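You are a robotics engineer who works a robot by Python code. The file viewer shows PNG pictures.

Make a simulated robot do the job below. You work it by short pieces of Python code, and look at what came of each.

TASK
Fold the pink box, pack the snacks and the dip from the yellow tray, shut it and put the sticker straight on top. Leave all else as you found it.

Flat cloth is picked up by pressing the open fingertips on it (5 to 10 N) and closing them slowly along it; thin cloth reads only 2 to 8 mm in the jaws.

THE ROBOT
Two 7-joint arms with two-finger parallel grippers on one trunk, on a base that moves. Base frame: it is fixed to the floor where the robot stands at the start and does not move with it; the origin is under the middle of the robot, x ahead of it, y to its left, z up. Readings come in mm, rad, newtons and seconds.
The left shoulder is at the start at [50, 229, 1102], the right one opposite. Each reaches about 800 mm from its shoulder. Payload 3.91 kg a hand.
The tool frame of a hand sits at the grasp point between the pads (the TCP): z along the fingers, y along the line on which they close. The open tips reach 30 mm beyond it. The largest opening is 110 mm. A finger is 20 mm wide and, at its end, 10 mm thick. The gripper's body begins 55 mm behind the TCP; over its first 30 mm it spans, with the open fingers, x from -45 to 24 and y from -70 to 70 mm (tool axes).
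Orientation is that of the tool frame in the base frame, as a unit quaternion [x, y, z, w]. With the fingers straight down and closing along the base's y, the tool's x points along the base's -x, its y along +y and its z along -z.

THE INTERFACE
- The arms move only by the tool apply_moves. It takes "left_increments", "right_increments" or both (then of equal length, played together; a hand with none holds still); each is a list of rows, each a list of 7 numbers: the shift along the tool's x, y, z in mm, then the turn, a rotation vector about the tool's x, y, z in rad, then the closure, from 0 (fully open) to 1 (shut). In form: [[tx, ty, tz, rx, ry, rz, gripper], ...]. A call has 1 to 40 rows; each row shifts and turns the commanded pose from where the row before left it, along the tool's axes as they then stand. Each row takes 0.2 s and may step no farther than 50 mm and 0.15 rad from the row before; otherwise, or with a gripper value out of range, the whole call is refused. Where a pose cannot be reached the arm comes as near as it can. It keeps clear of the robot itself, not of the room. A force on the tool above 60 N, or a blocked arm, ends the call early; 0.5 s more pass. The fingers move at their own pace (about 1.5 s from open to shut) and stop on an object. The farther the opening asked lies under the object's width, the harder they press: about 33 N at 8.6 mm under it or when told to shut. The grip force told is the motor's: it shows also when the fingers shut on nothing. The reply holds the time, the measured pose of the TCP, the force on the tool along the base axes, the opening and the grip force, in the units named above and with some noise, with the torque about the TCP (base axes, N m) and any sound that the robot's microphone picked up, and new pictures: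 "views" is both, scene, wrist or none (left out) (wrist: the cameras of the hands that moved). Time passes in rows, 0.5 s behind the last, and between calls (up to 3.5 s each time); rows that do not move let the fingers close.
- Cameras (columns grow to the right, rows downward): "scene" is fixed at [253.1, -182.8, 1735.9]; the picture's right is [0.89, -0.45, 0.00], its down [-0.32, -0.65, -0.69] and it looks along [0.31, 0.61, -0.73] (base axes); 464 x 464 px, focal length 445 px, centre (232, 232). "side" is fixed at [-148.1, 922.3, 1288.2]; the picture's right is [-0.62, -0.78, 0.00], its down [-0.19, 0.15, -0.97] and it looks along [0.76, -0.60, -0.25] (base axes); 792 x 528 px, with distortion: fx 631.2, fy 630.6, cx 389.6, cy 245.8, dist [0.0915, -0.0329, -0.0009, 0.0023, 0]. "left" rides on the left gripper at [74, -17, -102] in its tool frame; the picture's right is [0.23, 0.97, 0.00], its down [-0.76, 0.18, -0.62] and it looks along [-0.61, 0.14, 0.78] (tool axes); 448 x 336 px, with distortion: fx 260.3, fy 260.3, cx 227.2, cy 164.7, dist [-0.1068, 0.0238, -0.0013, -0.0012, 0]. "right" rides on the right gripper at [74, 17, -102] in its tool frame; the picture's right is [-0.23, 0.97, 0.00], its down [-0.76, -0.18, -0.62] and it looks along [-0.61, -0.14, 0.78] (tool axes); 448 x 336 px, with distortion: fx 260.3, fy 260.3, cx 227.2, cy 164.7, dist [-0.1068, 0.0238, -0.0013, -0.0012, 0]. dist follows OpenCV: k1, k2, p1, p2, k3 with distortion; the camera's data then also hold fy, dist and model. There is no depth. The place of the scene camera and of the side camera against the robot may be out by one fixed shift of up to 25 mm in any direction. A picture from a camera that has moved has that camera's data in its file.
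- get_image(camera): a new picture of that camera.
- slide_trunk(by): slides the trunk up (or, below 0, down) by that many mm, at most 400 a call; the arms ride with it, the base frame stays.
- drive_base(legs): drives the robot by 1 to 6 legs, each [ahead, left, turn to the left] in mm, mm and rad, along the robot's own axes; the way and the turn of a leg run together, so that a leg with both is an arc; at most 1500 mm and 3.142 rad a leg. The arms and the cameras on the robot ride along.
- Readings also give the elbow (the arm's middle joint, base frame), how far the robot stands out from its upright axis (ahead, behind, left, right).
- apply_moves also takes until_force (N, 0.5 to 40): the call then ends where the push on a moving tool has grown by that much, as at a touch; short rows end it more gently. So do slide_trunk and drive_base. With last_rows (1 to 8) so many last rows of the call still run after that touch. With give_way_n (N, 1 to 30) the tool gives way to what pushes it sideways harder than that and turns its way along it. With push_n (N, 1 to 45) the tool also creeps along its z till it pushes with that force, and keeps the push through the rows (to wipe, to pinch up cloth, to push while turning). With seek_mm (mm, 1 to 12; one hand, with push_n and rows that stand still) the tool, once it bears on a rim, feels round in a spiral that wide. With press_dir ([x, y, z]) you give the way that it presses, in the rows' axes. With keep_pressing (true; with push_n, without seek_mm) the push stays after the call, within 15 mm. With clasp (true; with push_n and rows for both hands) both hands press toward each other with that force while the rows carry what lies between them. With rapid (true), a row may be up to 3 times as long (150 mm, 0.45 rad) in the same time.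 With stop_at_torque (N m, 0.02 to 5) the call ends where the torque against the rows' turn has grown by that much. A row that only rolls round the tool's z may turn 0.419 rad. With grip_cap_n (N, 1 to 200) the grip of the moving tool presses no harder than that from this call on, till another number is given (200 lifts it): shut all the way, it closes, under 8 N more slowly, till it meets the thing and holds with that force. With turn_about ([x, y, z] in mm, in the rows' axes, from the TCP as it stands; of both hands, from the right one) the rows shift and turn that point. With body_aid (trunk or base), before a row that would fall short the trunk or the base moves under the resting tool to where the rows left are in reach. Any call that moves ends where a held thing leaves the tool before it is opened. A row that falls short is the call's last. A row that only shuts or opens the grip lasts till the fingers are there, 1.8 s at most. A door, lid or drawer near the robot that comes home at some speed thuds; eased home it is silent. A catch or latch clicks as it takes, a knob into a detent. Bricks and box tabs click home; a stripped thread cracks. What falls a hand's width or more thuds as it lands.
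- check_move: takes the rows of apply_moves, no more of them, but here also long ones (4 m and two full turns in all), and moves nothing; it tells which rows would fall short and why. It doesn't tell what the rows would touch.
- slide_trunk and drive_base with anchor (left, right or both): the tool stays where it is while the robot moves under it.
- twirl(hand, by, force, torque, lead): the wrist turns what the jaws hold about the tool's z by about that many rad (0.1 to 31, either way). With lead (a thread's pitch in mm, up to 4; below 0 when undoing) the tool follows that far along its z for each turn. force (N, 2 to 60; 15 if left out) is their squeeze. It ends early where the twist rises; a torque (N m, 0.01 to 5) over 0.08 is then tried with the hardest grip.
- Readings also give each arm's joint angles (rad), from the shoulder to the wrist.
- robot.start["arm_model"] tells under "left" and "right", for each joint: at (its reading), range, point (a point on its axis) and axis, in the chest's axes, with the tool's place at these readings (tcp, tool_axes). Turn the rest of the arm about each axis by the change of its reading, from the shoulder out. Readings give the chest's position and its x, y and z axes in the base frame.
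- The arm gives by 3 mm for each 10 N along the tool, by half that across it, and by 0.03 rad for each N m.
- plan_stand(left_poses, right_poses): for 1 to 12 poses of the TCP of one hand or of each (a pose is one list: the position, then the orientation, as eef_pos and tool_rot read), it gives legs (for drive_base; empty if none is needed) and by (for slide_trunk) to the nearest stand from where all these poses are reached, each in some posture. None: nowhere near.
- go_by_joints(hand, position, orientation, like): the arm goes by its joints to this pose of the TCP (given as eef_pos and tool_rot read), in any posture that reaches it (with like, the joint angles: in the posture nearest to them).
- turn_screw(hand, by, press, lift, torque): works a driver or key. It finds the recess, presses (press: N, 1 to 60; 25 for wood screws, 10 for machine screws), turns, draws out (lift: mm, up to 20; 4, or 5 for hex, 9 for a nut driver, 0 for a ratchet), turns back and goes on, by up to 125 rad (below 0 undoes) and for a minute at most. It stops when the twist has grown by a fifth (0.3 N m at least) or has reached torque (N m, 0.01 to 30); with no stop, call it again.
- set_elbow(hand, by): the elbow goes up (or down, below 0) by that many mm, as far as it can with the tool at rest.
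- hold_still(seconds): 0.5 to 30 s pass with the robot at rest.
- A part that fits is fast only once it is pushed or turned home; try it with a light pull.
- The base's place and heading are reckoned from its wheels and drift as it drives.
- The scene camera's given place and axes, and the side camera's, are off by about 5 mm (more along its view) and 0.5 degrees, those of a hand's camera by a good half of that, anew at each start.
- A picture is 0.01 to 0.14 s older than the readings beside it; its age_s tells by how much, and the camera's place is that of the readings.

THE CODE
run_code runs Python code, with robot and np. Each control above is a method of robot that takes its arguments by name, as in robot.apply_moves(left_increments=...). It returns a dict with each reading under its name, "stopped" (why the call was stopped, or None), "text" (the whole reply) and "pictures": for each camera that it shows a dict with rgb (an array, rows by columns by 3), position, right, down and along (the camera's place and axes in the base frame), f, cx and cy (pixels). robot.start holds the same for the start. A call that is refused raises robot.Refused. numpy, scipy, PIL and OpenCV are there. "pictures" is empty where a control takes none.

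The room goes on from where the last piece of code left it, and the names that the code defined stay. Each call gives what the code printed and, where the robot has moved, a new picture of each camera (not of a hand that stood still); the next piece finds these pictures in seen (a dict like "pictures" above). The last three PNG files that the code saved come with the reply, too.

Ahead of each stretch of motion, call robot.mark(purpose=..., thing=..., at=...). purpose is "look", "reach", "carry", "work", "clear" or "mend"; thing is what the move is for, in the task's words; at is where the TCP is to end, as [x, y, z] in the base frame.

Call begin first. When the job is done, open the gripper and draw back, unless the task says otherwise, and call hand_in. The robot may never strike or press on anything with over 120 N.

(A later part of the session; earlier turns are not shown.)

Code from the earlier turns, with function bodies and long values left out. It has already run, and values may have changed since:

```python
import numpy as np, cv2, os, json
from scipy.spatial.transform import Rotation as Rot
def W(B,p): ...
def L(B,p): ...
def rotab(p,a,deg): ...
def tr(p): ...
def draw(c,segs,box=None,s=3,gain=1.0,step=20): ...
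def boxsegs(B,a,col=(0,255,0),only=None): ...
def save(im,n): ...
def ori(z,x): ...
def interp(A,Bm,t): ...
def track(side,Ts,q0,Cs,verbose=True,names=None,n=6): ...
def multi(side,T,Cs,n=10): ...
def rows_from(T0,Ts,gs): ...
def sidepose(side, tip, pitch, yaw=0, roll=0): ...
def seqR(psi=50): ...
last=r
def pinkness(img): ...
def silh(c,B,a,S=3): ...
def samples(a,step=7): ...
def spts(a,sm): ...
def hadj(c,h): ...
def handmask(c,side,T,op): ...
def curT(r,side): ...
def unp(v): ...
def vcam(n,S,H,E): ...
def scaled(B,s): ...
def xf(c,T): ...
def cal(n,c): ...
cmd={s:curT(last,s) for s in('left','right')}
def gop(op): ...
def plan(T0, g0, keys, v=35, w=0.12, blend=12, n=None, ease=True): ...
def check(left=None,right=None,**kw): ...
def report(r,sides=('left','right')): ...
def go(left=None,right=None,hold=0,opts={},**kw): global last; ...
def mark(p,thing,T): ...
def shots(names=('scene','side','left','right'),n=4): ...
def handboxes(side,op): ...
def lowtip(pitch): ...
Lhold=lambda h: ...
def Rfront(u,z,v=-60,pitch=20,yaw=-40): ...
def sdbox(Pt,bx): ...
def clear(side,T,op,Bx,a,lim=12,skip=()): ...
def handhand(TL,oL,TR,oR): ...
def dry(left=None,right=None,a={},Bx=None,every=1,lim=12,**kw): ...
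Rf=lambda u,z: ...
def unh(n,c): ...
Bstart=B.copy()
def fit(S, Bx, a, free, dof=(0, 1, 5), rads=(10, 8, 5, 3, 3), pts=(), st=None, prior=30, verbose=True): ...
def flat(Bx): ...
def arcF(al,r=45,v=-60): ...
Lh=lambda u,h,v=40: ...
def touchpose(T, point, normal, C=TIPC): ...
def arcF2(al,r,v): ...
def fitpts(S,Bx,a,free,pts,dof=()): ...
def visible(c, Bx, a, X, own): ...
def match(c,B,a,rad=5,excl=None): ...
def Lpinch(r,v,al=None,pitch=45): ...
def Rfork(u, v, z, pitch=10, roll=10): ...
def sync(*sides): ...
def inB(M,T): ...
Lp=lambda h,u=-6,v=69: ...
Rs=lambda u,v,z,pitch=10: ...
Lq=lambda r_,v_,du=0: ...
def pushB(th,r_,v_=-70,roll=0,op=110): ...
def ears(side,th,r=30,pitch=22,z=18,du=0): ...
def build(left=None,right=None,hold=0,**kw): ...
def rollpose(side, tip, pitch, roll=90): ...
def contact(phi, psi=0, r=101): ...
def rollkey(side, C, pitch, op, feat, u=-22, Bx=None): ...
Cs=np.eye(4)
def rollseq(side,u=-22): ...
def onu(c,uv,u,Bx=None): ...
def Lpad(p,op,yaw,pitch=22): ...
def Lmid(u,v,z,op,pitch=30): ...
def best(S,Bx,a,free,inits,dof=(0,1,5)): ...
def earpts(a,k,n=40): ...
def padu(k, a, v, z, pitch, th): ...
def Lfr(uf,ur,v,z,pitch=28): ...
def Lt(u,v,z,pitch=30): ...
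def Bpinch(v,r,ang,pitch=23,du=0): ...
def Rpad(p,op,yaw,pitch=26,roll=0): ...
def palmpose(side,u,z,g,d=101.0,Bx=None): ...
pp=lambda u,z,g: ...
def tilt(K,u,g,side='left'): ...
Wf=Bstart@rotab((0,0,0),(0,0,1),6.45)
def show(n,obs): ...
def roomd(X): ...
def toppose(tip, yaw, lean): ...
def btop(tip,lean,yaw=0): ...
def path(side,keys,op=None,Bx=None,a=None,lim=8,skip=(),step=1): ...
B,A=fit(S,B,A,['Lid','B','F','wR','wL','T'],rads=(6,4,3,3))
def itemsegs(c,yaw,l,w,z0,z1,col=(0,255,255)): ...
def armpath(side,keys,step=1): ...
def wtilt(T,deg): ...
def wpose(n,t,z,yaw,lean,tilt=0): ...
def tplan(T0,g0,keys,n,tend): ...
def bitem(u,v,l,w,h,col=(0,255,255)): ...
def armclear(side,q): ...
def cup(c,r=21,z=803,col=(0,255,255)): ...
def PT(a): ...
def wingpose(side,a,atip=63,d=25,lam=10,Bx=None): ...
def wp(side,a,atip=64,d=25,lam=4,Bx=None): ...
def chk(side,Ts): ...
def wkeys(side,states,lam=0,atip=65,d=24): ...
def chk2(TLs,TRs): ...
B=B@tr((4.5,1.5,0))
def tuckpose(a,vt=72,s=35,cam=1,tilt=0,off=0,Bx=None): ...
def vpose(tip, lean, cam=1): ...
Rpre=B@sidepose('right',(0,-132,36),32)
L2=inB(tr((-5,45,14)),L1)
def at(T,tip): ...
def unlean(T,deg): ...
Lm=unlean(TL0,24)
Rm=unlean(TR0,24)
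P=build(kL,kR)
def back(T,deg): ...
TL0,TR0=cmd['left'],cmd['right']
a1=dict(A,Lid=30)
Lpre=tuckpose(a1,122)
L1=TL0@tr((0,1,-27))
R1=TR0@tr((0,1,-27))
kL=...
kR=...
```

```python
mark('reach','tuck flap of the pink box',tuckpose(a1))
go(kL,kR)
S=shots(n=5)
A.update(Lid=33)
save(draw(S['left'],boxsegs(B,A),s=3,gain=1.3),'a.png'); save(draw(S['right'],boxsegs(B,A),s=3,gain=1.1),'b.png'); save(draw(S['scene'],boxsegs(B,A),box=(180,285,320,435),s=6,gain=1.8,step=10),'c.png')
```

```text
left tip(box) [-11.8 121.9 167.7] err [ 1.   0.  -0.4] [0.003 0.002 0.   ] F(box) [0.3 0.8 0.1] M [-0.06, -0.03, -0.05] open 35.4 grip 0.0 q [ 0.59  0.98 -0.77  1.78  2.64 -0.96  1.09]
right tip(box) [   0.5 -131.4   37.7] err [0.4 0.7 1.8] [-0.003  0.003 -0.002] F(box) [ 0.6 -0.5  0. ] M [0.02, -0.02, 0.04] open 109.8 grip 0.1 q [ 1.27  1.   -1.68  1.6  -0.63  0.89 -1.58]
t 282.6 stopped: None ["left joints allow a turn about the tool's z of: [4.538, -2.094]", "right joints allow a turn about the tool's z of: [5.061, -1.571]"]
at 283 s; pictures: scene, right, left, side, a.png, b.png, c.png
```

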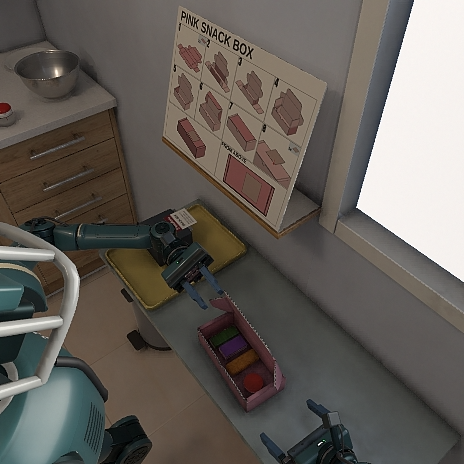

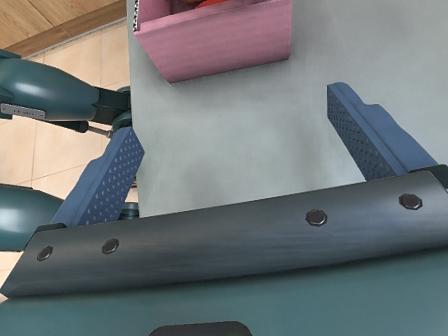

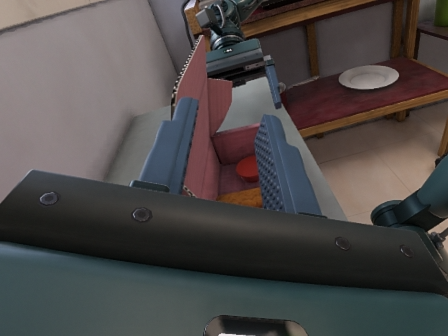

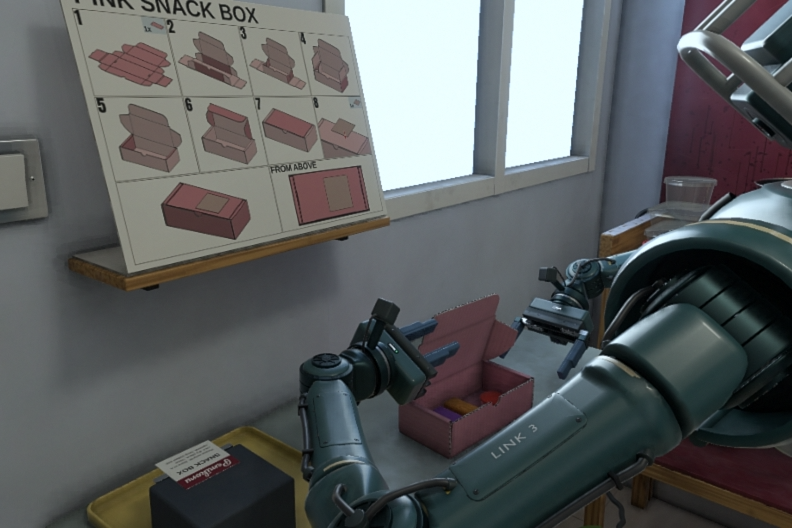

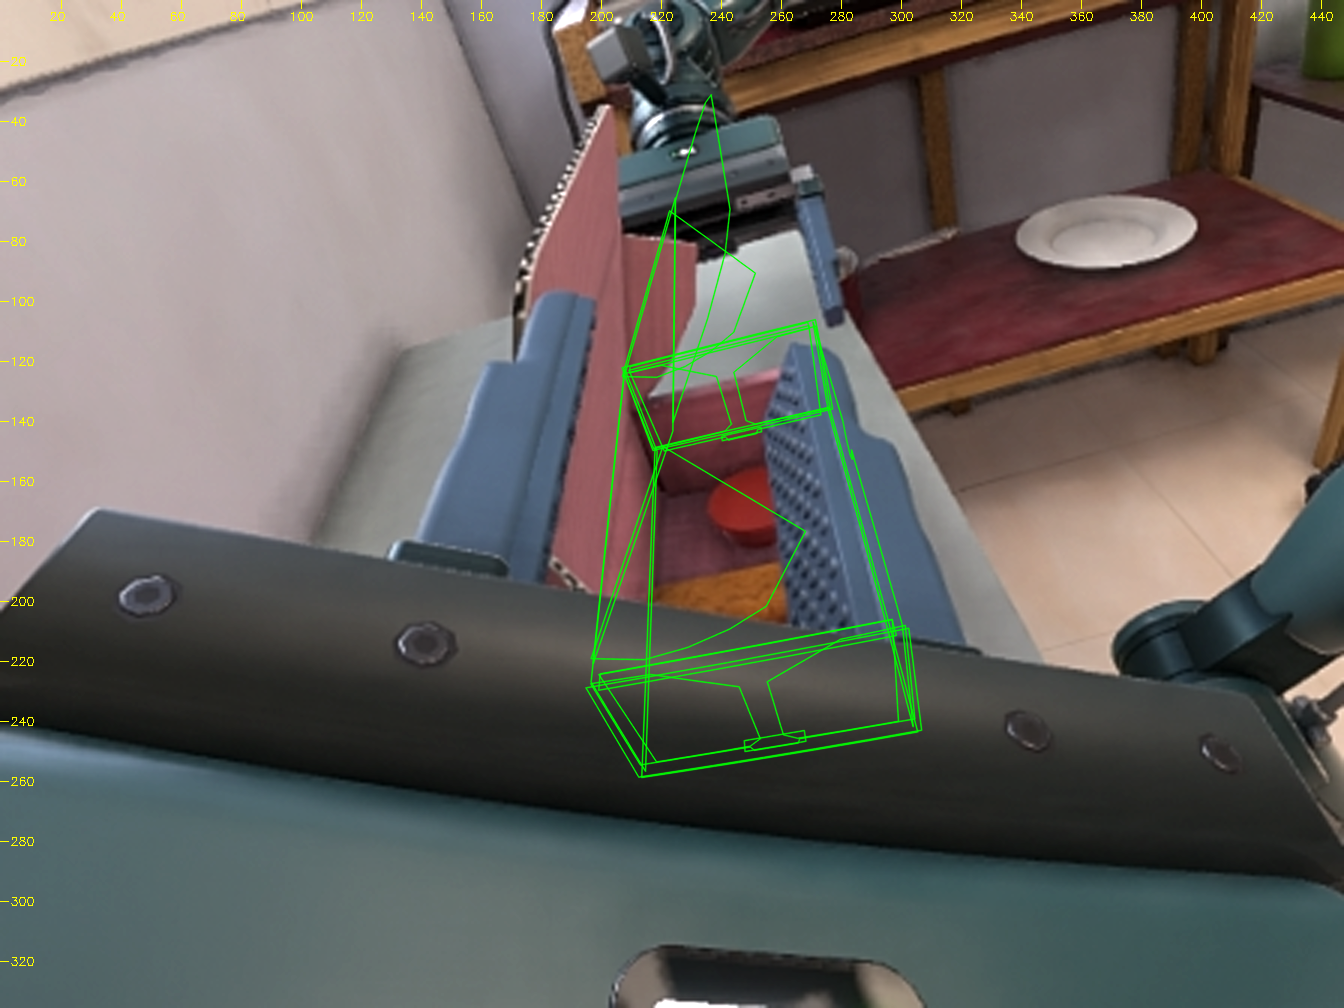

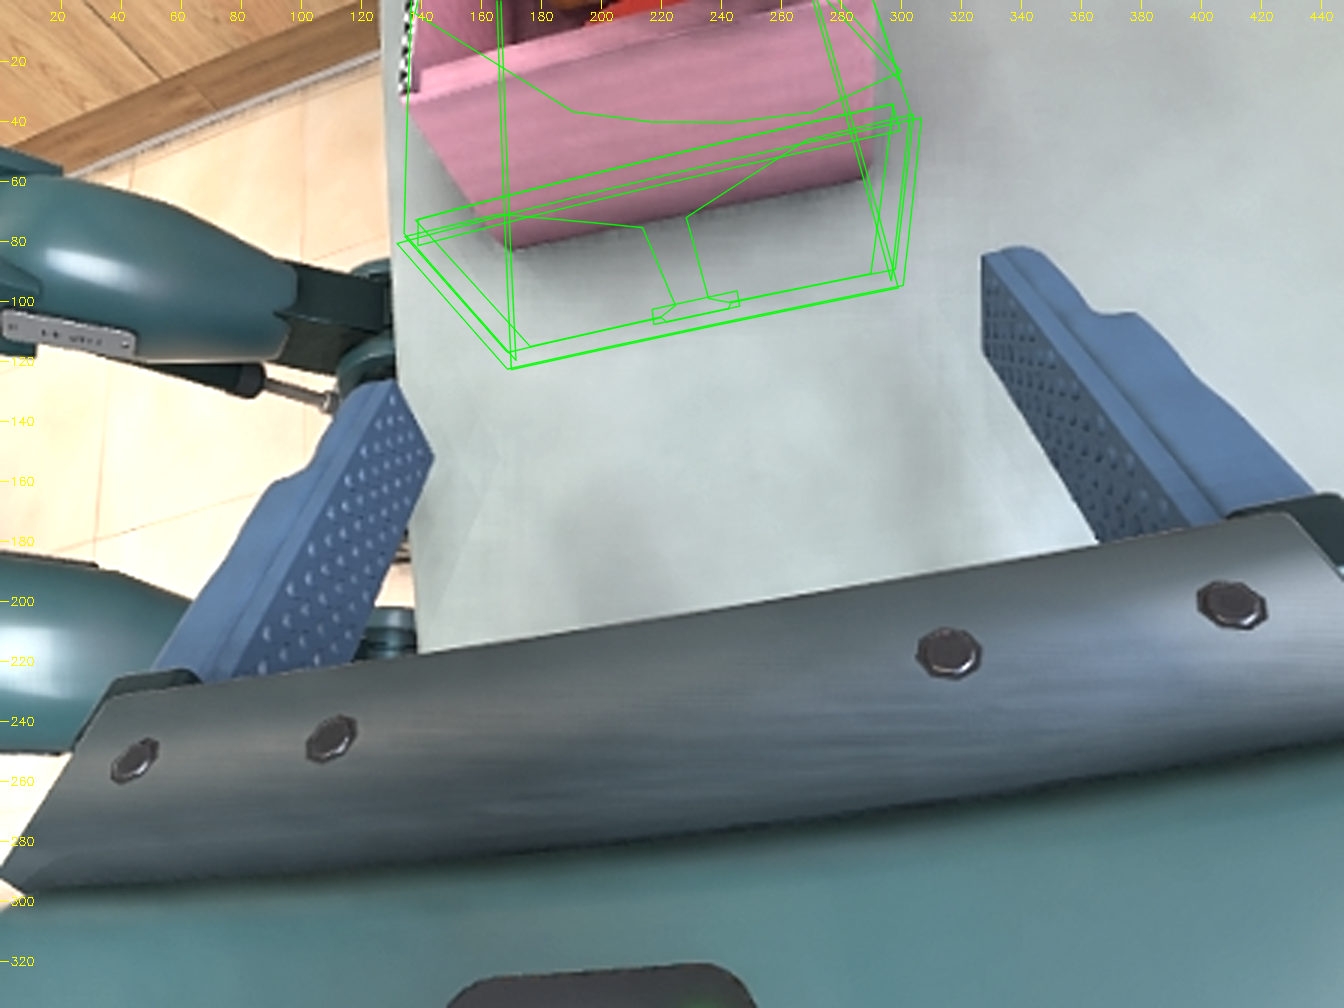

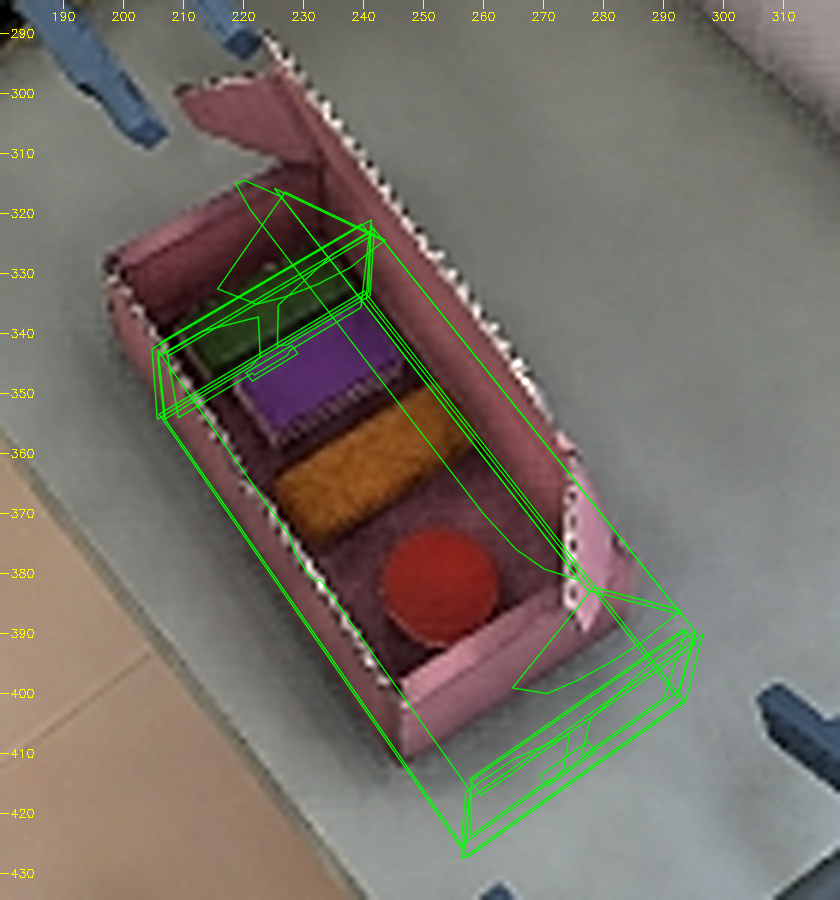

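```python
Bq=B@tr((-3,40,0))@rotab((0,0,0),(0,0,1),-2); Aq=dict(A,Lid=19,wL=46,wR=46,B=86,T=0)
pts=[('right','base',0,(169,82.5)),('right','base',1,(289,58.5)),('scene','base',0,(246.5,411.5)),('scene','wL',5,(209,299.7)),('scene','wR',5,(274.3,386.5)),('left','wR',5,(231.5,81)),('left','wR',4,(231.3,101)),('left','T',3,(202,35))]
Bq,Aq=fitpts(S,Bq,Aq,['Lid','wL','wR'],pts,dof=(0,1,5))
Bq,Aq=fit(S,Bq,Aq,['Lid','wL','wR','T'],rads=(4,3,3),pts=pts[3:])
save(draw(S['left'],boxsegs(Bq,Aq),box=(130,20,330,220),s=5,gain=1.3),'a.png'); save(np.hstack([draw(S['side'],boxsegs(Bq,Aq),box=(385,285,545,465),s=5,gain=1.8),draw(S['scene'],boxsegs(Bq,Aq),box=(180,275,300,425),s=6,gain=1.8,step=10)]),'b.png'); save(draw(S['right'],boxsegs(Bq,Aq),box=(100,0,340,120),s=5,gain=1.1),'c.png')
print(L(Wf,W(Bq,[[-51,-104,0],[-51,104,0]])))
```

```text
pose vs start [-0.7 31.7  0. ] [0.  0.  0.3] {'Lid': (22.7, 0.3), 'wL': (47.5, 2.3), 'wR': (46.2, 1.1)} {} [[-1.2, 0.4], [-0.7, -0.4], [0.5, 1.1], [1.9, 0.3], [-0.3, 0.1], [-0.6, 1.3], [-1.8, 2.7], [0.1, -1.5]]
pose vs start [-3.3 31.4  0. ] [0.  0.  0.2] {'Lid': (20.8, 0.2), 'wL': (49.0, 1.5), 'wR': (46.9, 0.7), 'T': (2.7, 0.5)} {'scene': (234, 0.46), 'side': (108, 0.47), 'left': (23, 0.48), 'right': (41, 0.59)} [[1.7, 0.5], [-0.8, -0.0], [-0.1, -0.0], [-0.5, 1.6], [0.3, -2.4]]
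[[-61.69882117 -66.31250951   0.        ]
 [-39.19571092 140.46662394   0.        ]]
at 283 s; pictures: a.png, b.png, c.png
```

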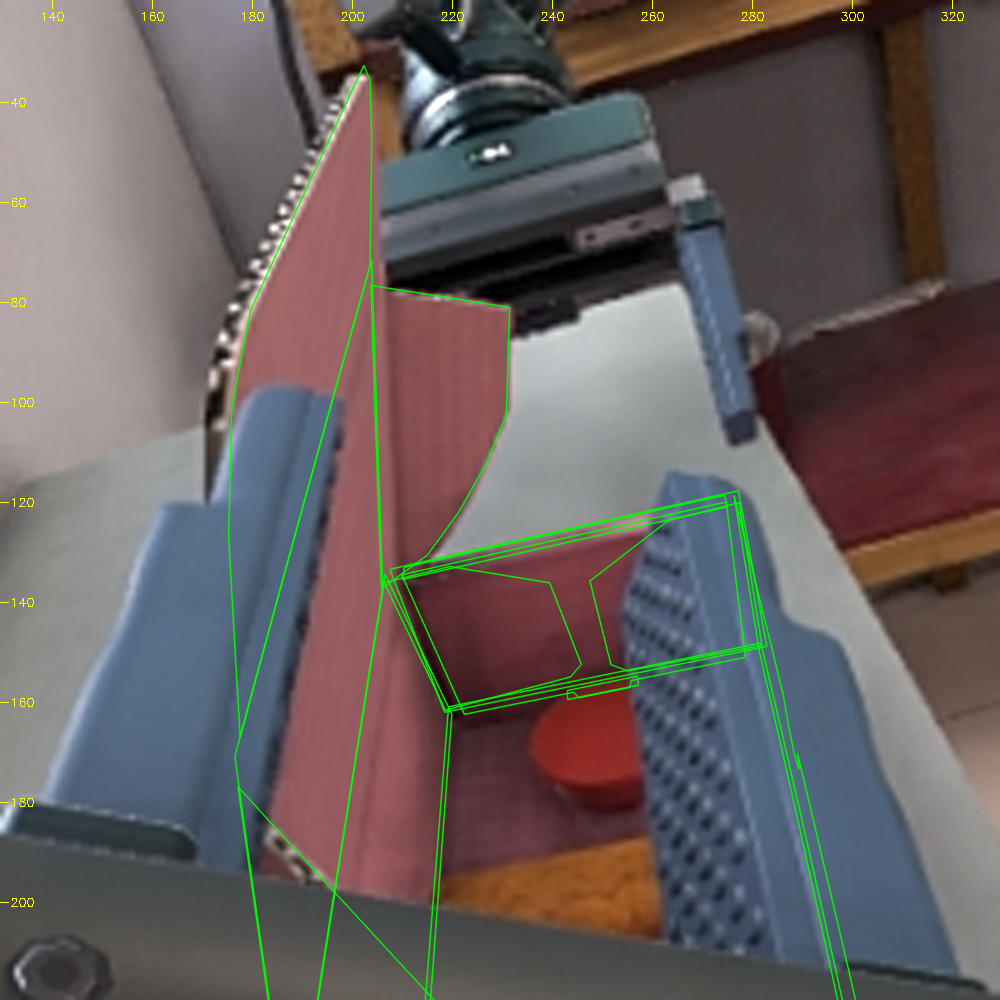

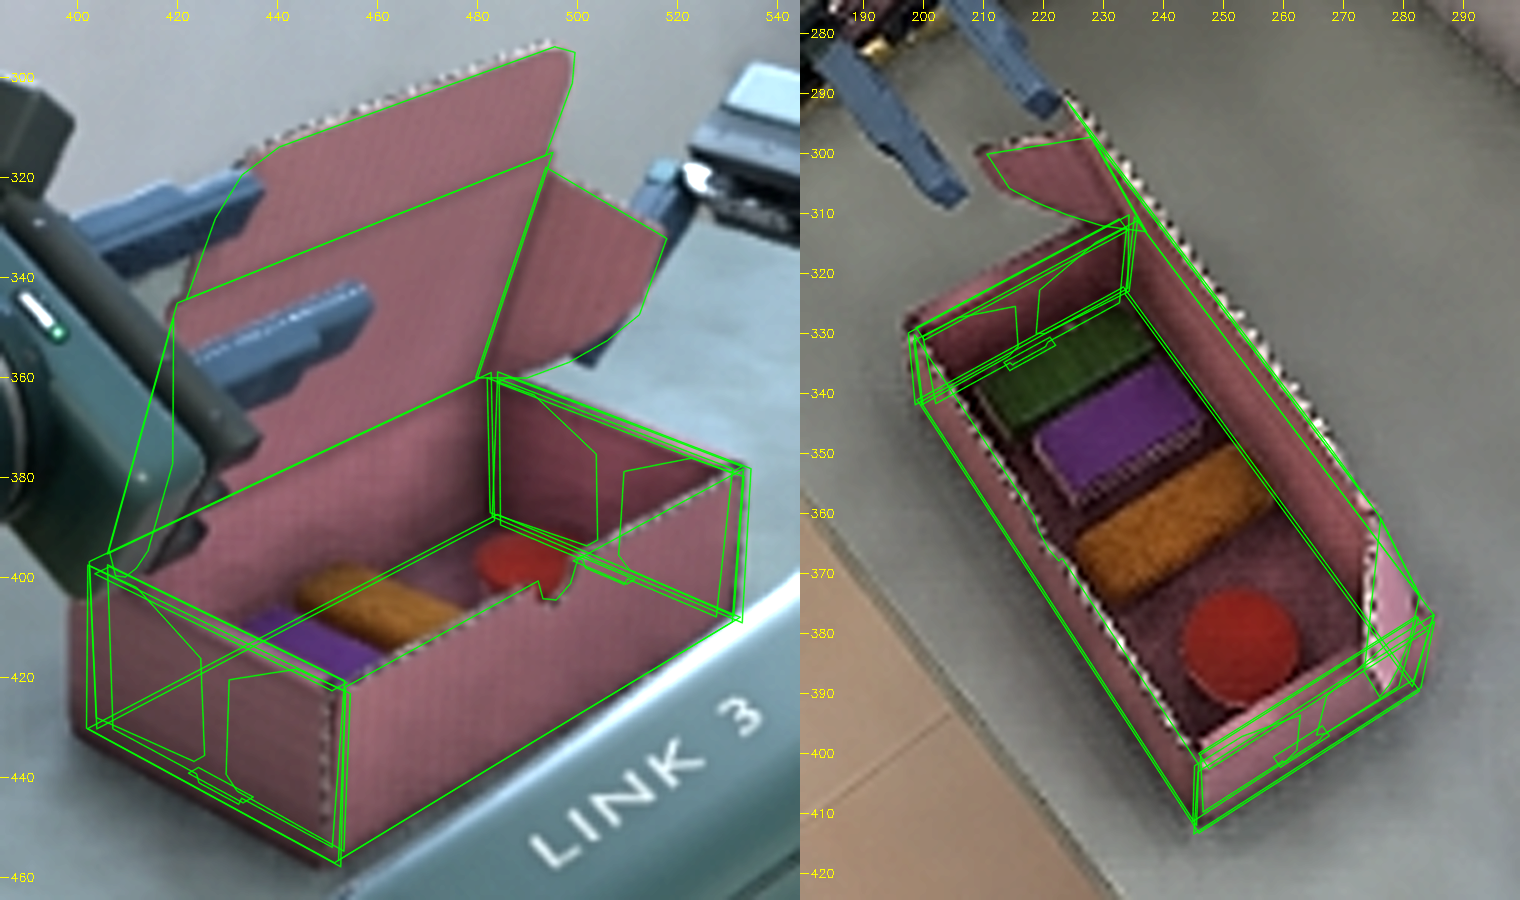

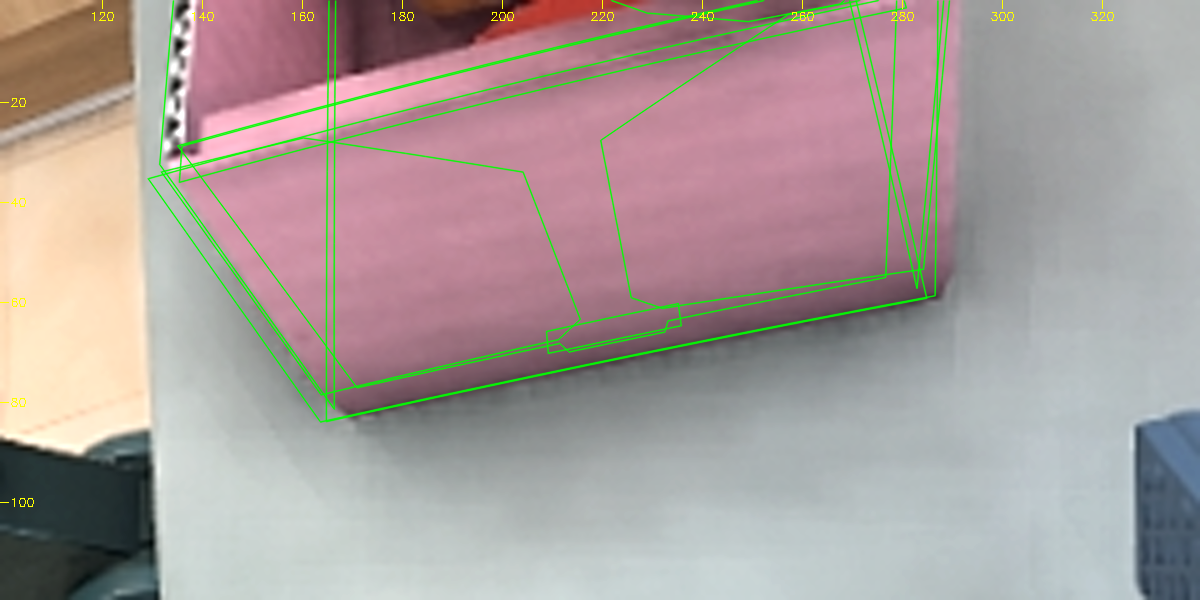

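```python
B=Bstart@tr((-1.5,32,0))@rotab((0,0,0),(0,0,1),0.3); A.update(Lid=21.5,B=86.5,wL=48,wR=47,T=1.5,F=89)
sync('left','right'); TL0,TR0=cmd['left'],cmd['right']
HL=wp('left',A,100,24,0); HR=wp('right',A,100,24,0)
print(L(B,W(TL0,[0,0,30])),L(B,W(HL,[0,0,30])),L(B,W(TR0,[0,0,30])))
kL=[(0.6,at(interp(TL0,HL,0.06),(-11,110,168)),None),(1.7,at(interp(TL0,HL,0.55),(-4,122,160)),gop(30)),(2.9,HL,gop(30))]
kR=[(1.0,at(interp(TR0,HR,0.3),(-2,-172,100)),gop(70)),(2.0,at(interp(TR0,HR,0.75),(0,-135,150)),gop(30)),(2.9,HR,gop(30))]
path('left',kL,lim=12); print('-'); path('right',kR,lim=12); check(kL,kR); armpath('left',kL);
```

```text
[-16.25694744  84.87328134 167.65014538] [  4.99342475 108.05913455 143.49160041] [   3.52288505 -168.00632024   37.67853655]
0 [-16.  87. 168.] [(0.7, 'f-', 'T')]
1 [-15.  92. 168.] [(5.6, 'f-', 'T')]
2 [-14.  99. 168.] [(11.7, 'f-', 'T')]
10 [ -9. 114. 165.] [(9.3, 'wrist', 'shelf')]
11 [ -8. 115. 164.] [(-9.2, 'wrist', 'shelf')]
12 [ -7. 117. 163.] [(-6.5, 'wrist', 'shelf')]
13 [ -6. 119. 162.] [(-0.5, 'wrist', 'shelf')]
14 [ -5. 121. 161.] [(6.6, 'wrist', 'shelf')]
15 [ -4. 122. 160.] [(8.7, 'wrist', 'shelf')]
-
27 rows: every row is in reach
11 [  7. 147. 164.] [ 0.84  0.74 -0.58  1.6   1.99 -1.64  1.01] 0.0 {'fore-shelf': 18, 'wrist-shelf': 16}
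12 [  8. 149. 163.] [ 0.93  0.76 -0.67  1.61  1.96 -1.65  0.94] 0.0 {'fore-shelf': 13, 'wrist-shelf': 6}
13 [  9. 151. 162.] [ 1.01  0.78 -0.76  1.62  1.93 -1.65  0.88] 0.0 {'fore-shelf': 15, 'wrist-shelf': 4}
14 [ 10. 152. 161.] [ 1.08  0.79 -0.84  1.64  1.91 -1.65  0.82] 0.0 {'fore-shelf': 18, 'wrist-shelf': 8}
15 [ 11. 154. 160.] [ 1.15  0.8  -0.92  1.66  1.89 -1.64  0.77] 0.0 {'fore-shelf': 23, 'wrist-shelf': 12}
16 [ 12. 155. 158.] [ 1.21  0.81 -1.    1.69  1.86 -1.63  0.73] 0.0 {'wrist-shelf': 18}
at 283 s; pictures: scene, side
```

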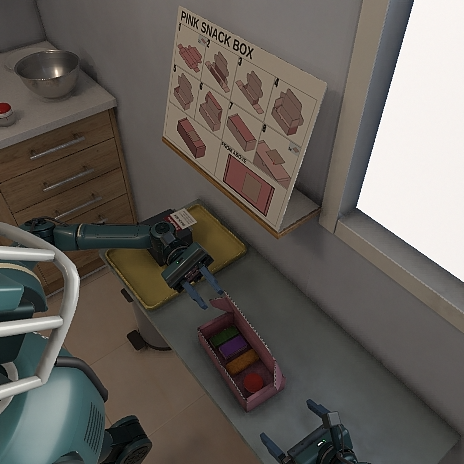

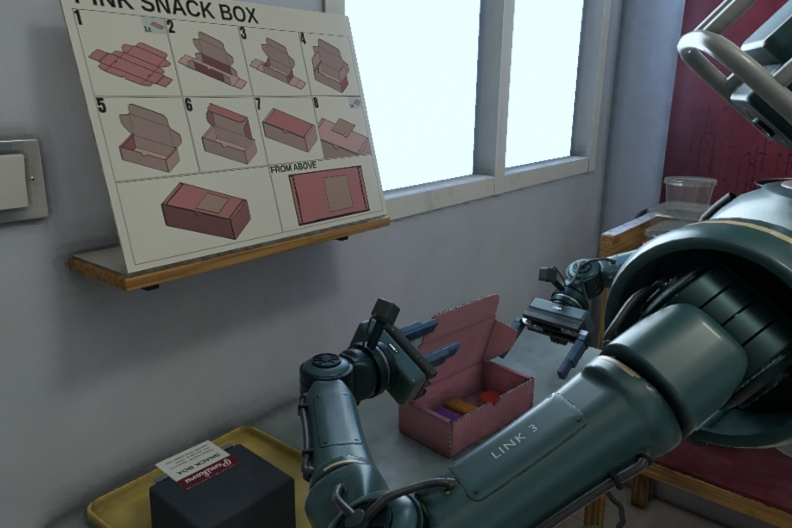

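```python
def sinterp(Ta,Tb,t):
    za,zb=Ta[:3,2],Tb[:3,2]; ax=np.cross(za,zb); an=np.arctan2(np.linalg.norm(ax),za@zb); ax=ax/max(np.linalg.norm(ax),1e-9)
    Rs=Rot.from_rotvec(ax*an).as_matrix(); D=(Rs@Ta[:3,:3]).T@Tb[:3,:3]; tw=np.arctan2(D[1,0],D[0,0])
    T=np.eye(4); T[:3,:3]=Rot.from_rotvec(ax*an*t).as_matrix()@Ta[:3,:3]@Rot.from_euler('z',tw*t).as_matrix()
    T[:3,3]=W(Ta,[0,0,30])*(1-t)+W(Tb,[0,0,30])*t-30*T[:3,2]; return T
print(np.degrees(Rot.from_matrix(TL0[:3,:3].T@HL[:3,:3]).magnitude()))
kL=[(0.6,at(sinterp(TL0,HL,0.08),(-15,108,168)),None),(1.2,at(sinterp(TL0,HL,0.32),(-12,120,166)),None),(1.8,at(sinterp(TL0,HL,0.58),(-7,121,160)),gop(30)),(2.4,at(sinterp(TL0,HL,0.84),(-1,114,152)),None),(3.0,HL,gop(30))]
kR=[(1.0,at(sinterp(TR0,HR,0.3),(-2,-172,100)),gop(70)),(2.1,at(sinterp(TR0,HR,0.77),(0,-133,150)),gop(30)),(3.0,HR,gop(30))]
path('left',kL,lim=15); print('-'); path('right',kR,lim=15); check(kL,kR); armpath('left',kL);
```

```text
140.0661662456741
0 [-16.  87. 168.] [(0.6, 'f-', 'T')]
1 [-16.  91. 168.] [(5.2, 'f-', 'T')]
2 [-16.  97. 168.] [(11.2, 'f-', 'T')]
-
26 rows: every row is in reach
at 283 s; pictures: scene, side
```

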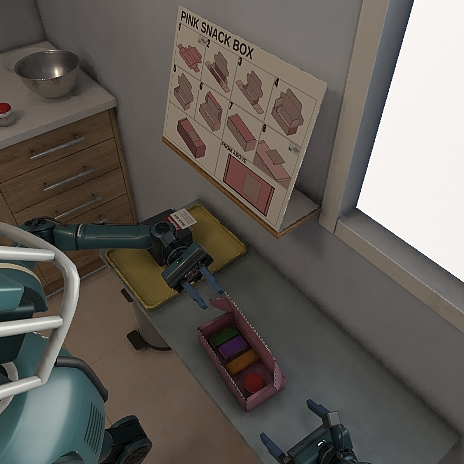

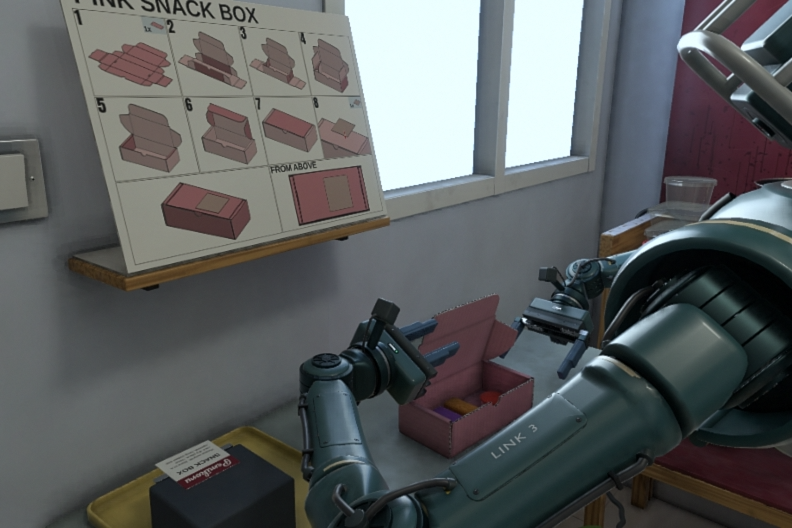

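```python
mark('mend','wings of the pink box lid',wp('left',A,65,24,0))
go(kL,kR)
S=shots(n=5)
save(draw(S['left'],boxsegs(B,A),box=(60,0,360,225),s=4,gain=1.3),'a.png'); save(draw(S['right'],boxsegs(B,A),box=(60,0,360,225),s=4,gain=1.1),'b.png')
```

```text
left tip(box) [  5.3 108.3 143.1] err [ 0.2  0.4 -0.4] [-0.001 -0.002 -0.003] F(box) [0.7 0.1 0.3] M [-0.03, 0.0, 0.02] open 29.6 grip 0.1 q [ 1.36  0.68 -1.2   2.05  1.22 -1.78  0.53]
right tip(box) [   4.6 -108.1  143.4] err [-0.6  0.2 -0.2] [0.002 0.004 0.003] F(box) [-0.2  0.3 -0.5] M [0.0, 0.04, 0.0] open 29.6 grip 0.0 q [ 2.14  0.45 -2.09  1.98 -1.5   1.11  0.69]
t 288.6 stopped: None ["left joints allow a turn about the tool's z of: [3.491, -2.443]", "right joints allow a turn about the tool's z of: [2.269, -3.665]"]
at 289 s; pictures: scene, right, left, side, a.png, b.png
```

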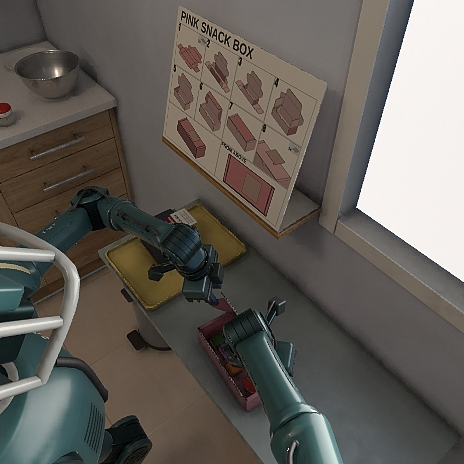

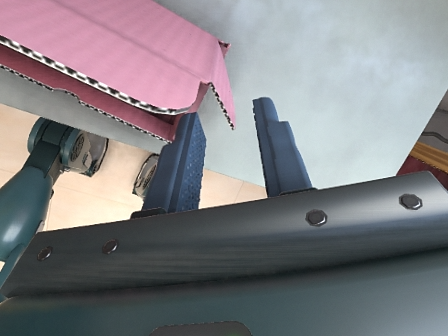

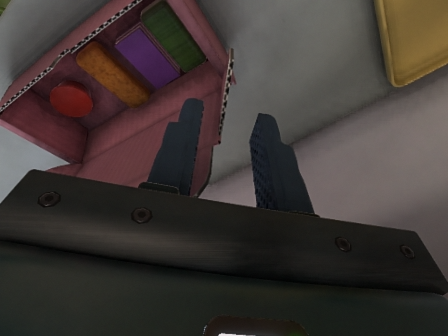

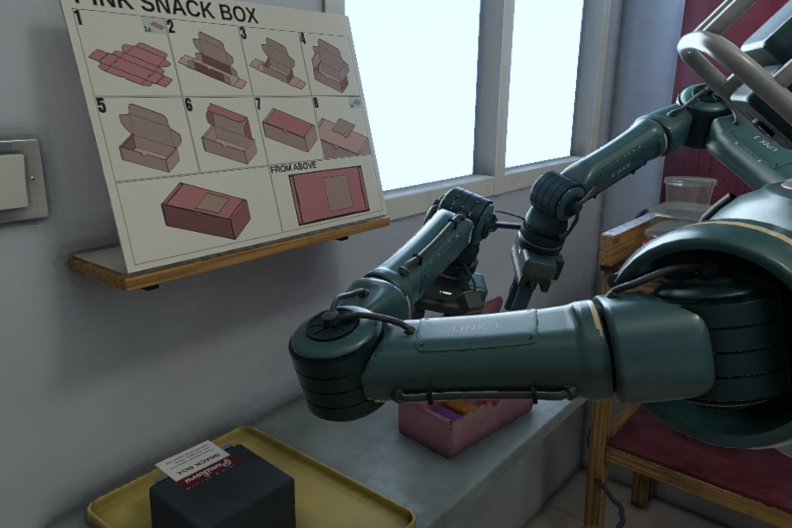

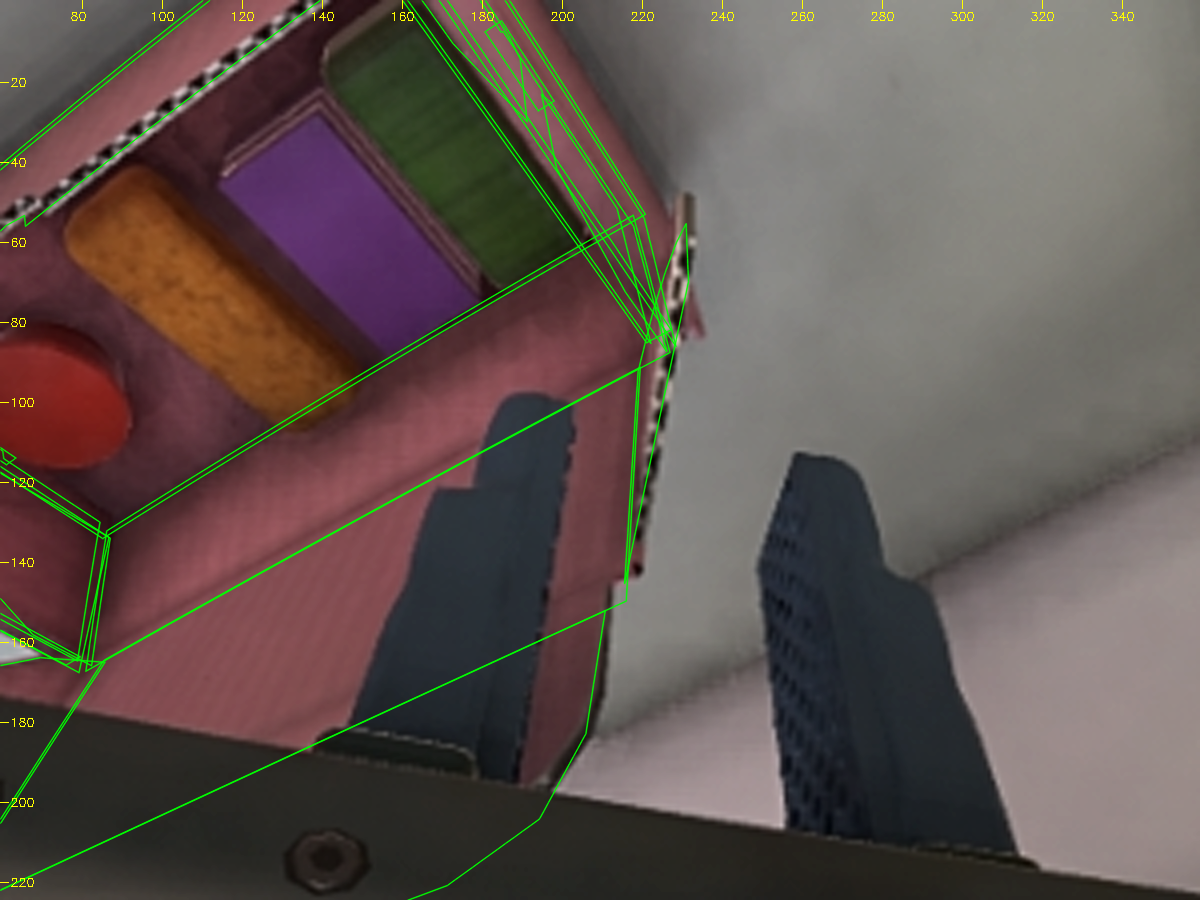

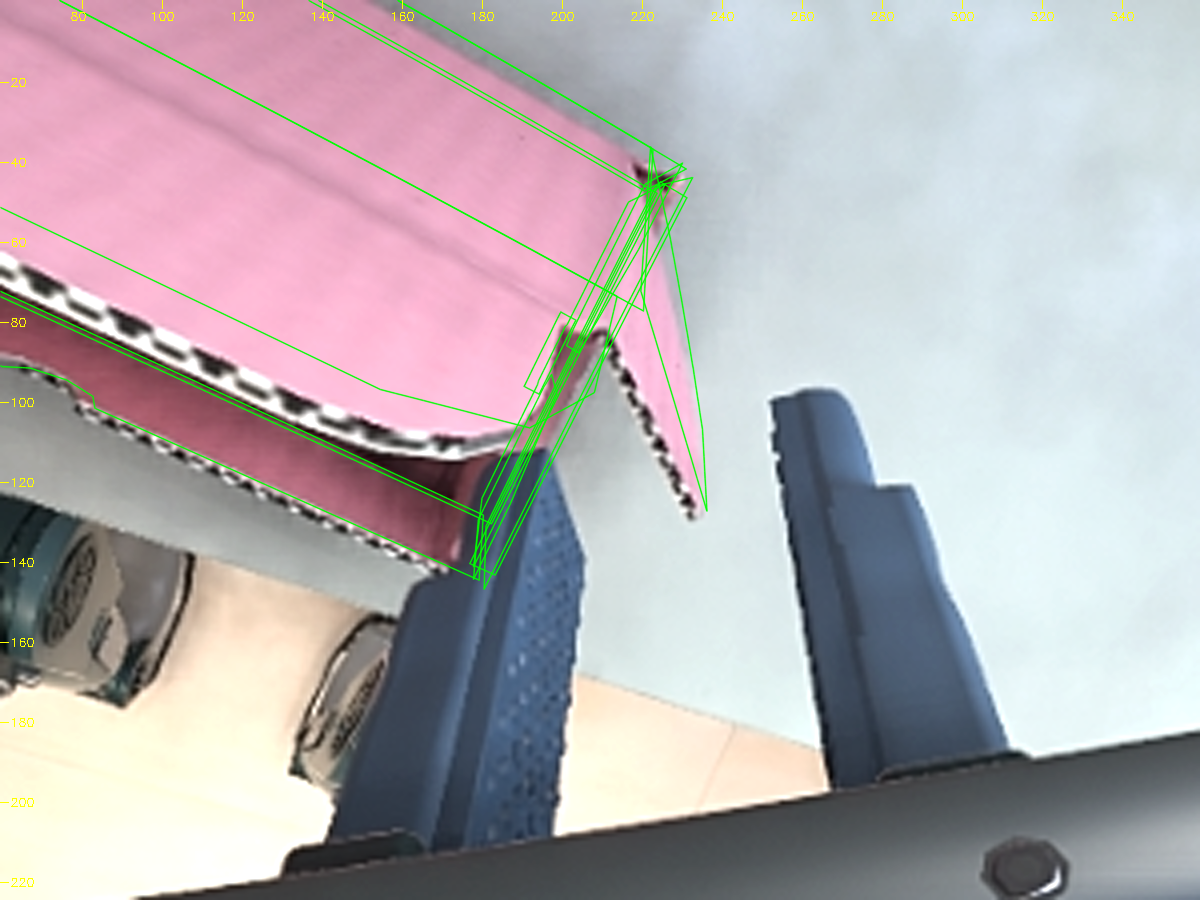

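```python
pts=[('left','wL',4,(229.5,48)),('left','wL',5,(229.5,59)),('left','Lid',2,(217,142.5)),('right','wR',5,(232,128.5)),('right','Lid',1,(209,83)),('right','Lid',0,(218.5,41.5))]
Bq,Aq=fitpts(S,B,A,['Lid','wL','wR'],pts,dof=(0,1,5))
Bq2,Aq2=fit(S,Bq,Aq,['Lid','wL','wR','B'],rads=(3,3),pts=pts)
save(np.hstack([draw(S['left'],boxsegs(Bq,Aq),box=(60,0,260,225),s=4,gain=1.3),draw(S['right'],boxsegs(Bq,Aq),box=(60,0,260,225),s=4,gain=1.1)]),'a.png')
```

```text
pose vs start [-5.5 35.6  0. ] [0.  0.  0.2] {'Lid': (22.4, 0.3), 'wL': (50.9, 0.6), 'wR': (43.1, 0.7)} {} [[-0.0, -0.7], [-0.0, 1.0], [-0.2, 0.3], [0.4, 1.6], [0.5, 0.4], [-1.8, -2.4]]
pose vs start [-1.5 35.7  0. ] [0.  0.  0.1] {'Lid': (19.7, 0.3), 'wL': (51.6, 0.4), 'wR': (41.9, 0.4), 'B': (89.5, 0.2)} {'scene': (76, 0.66), 'side': (23, 0.92), 'left': (116, 0.72), 'right': (64, 0.3)} [[-0.2, 0.1], [-0.4, 1.6], [0.3, 0.7], [2.0, 0.5], [0.9, -0.3], [-1.2, -3.4]]
at 289 s; pictures: a.png
```

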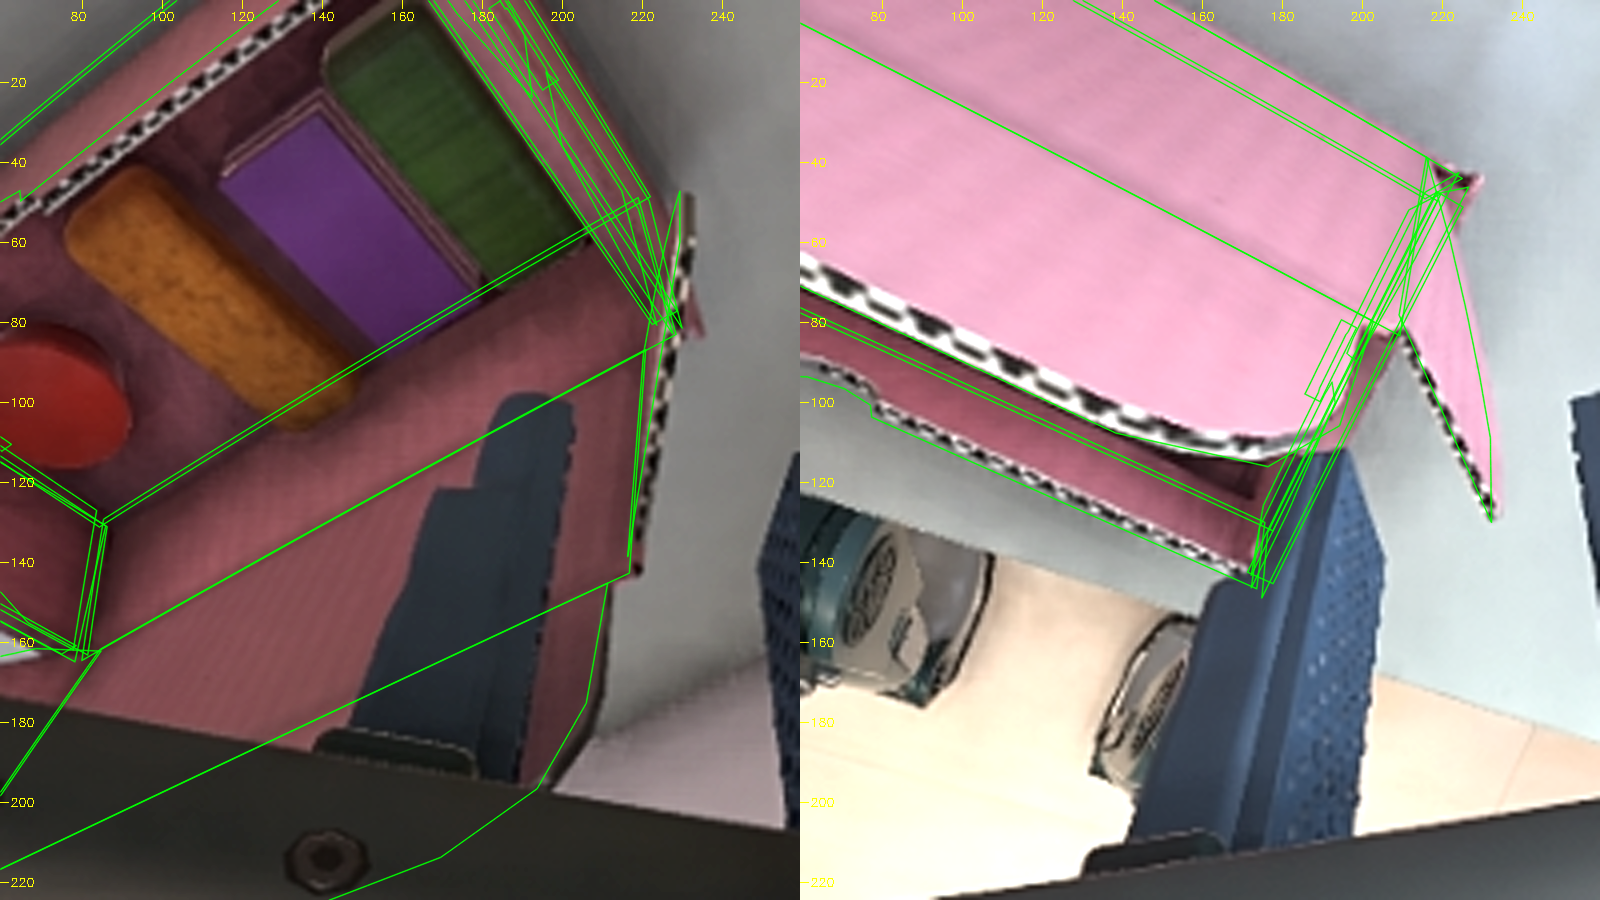

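```python
B=Bstart@tr((-1.4,35.2,0))@rotab((0,0,0),(0,0,1),0.1); A.update(B=89.5,Lid=19.7,wL=50.5,wR=43.5,T=1)
sync('left','right')
st=[(0.8,{},gop(28)),(1.2,{},1.0),(1.6,{},1.0),(2.1,dict(Lid=11,wL=57,wR=53),1.0),(2.6,dict(Lid=6.5,wL=73,wR=71),1.0),(3.0,dict(Lid=6,wL=87,wR=86),1.0),(3.5,dict(Lid=6,wL=97,wR=97),1.0)]
check(wkeys('left',st),wkeys('right',st))
go(wkeys('left',st),wkeys('right',st),hold=1); A.update(Lid=6,wL=97,wR=97)
S=shots(n=4)
save(np.hstack([draw(S['left'],[],box=(195,0,295,130),s=8,gain=2.0,step=10),draw(S['right'],[],box=(195,25,295,155),s=8,gain=1.0,step=10)]),'a.png')
save(draw(S['scene'],boxsegs(B,A),box=(180,275,300,425),s=6,gain=1.8,step=10),'b.png')
```

```text
18 rows: every row is in reach
left tip(box) [ 19.   89.7 117.1] err [-1.2  0.3  0.7] [ 0.005 -0.001  0.001] F(box) [ 0.6 -0.9 -0.9] M [0.03, -0.04, -0.02] open 1.8 grip 32.7 q [ 1.39  0.57 -1.28  1.79  1.36 -1.75  1.29]
right tip(box) [ 20.9 -88.7 116.1] err [ 0.6  0.5 -0.3] [-0.003 -0.007 -0.002] F(box) [-0.   0.9  0.3] M [0.03, -0.01, 0.09] open 1.7 grip 32.3 q [ 2.04  0.32 -2.1   1.7  -1.25  1.14  1.34]
t 293.4 stopped: None ["left joints allow a turn about the tool's z of: [4.189, -1.745]", "right joints allow a turn about the tool's z of: [1.92, -4.363]"]
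at 293 s; pictures: scene, right, left, side, a.png, b.png
```

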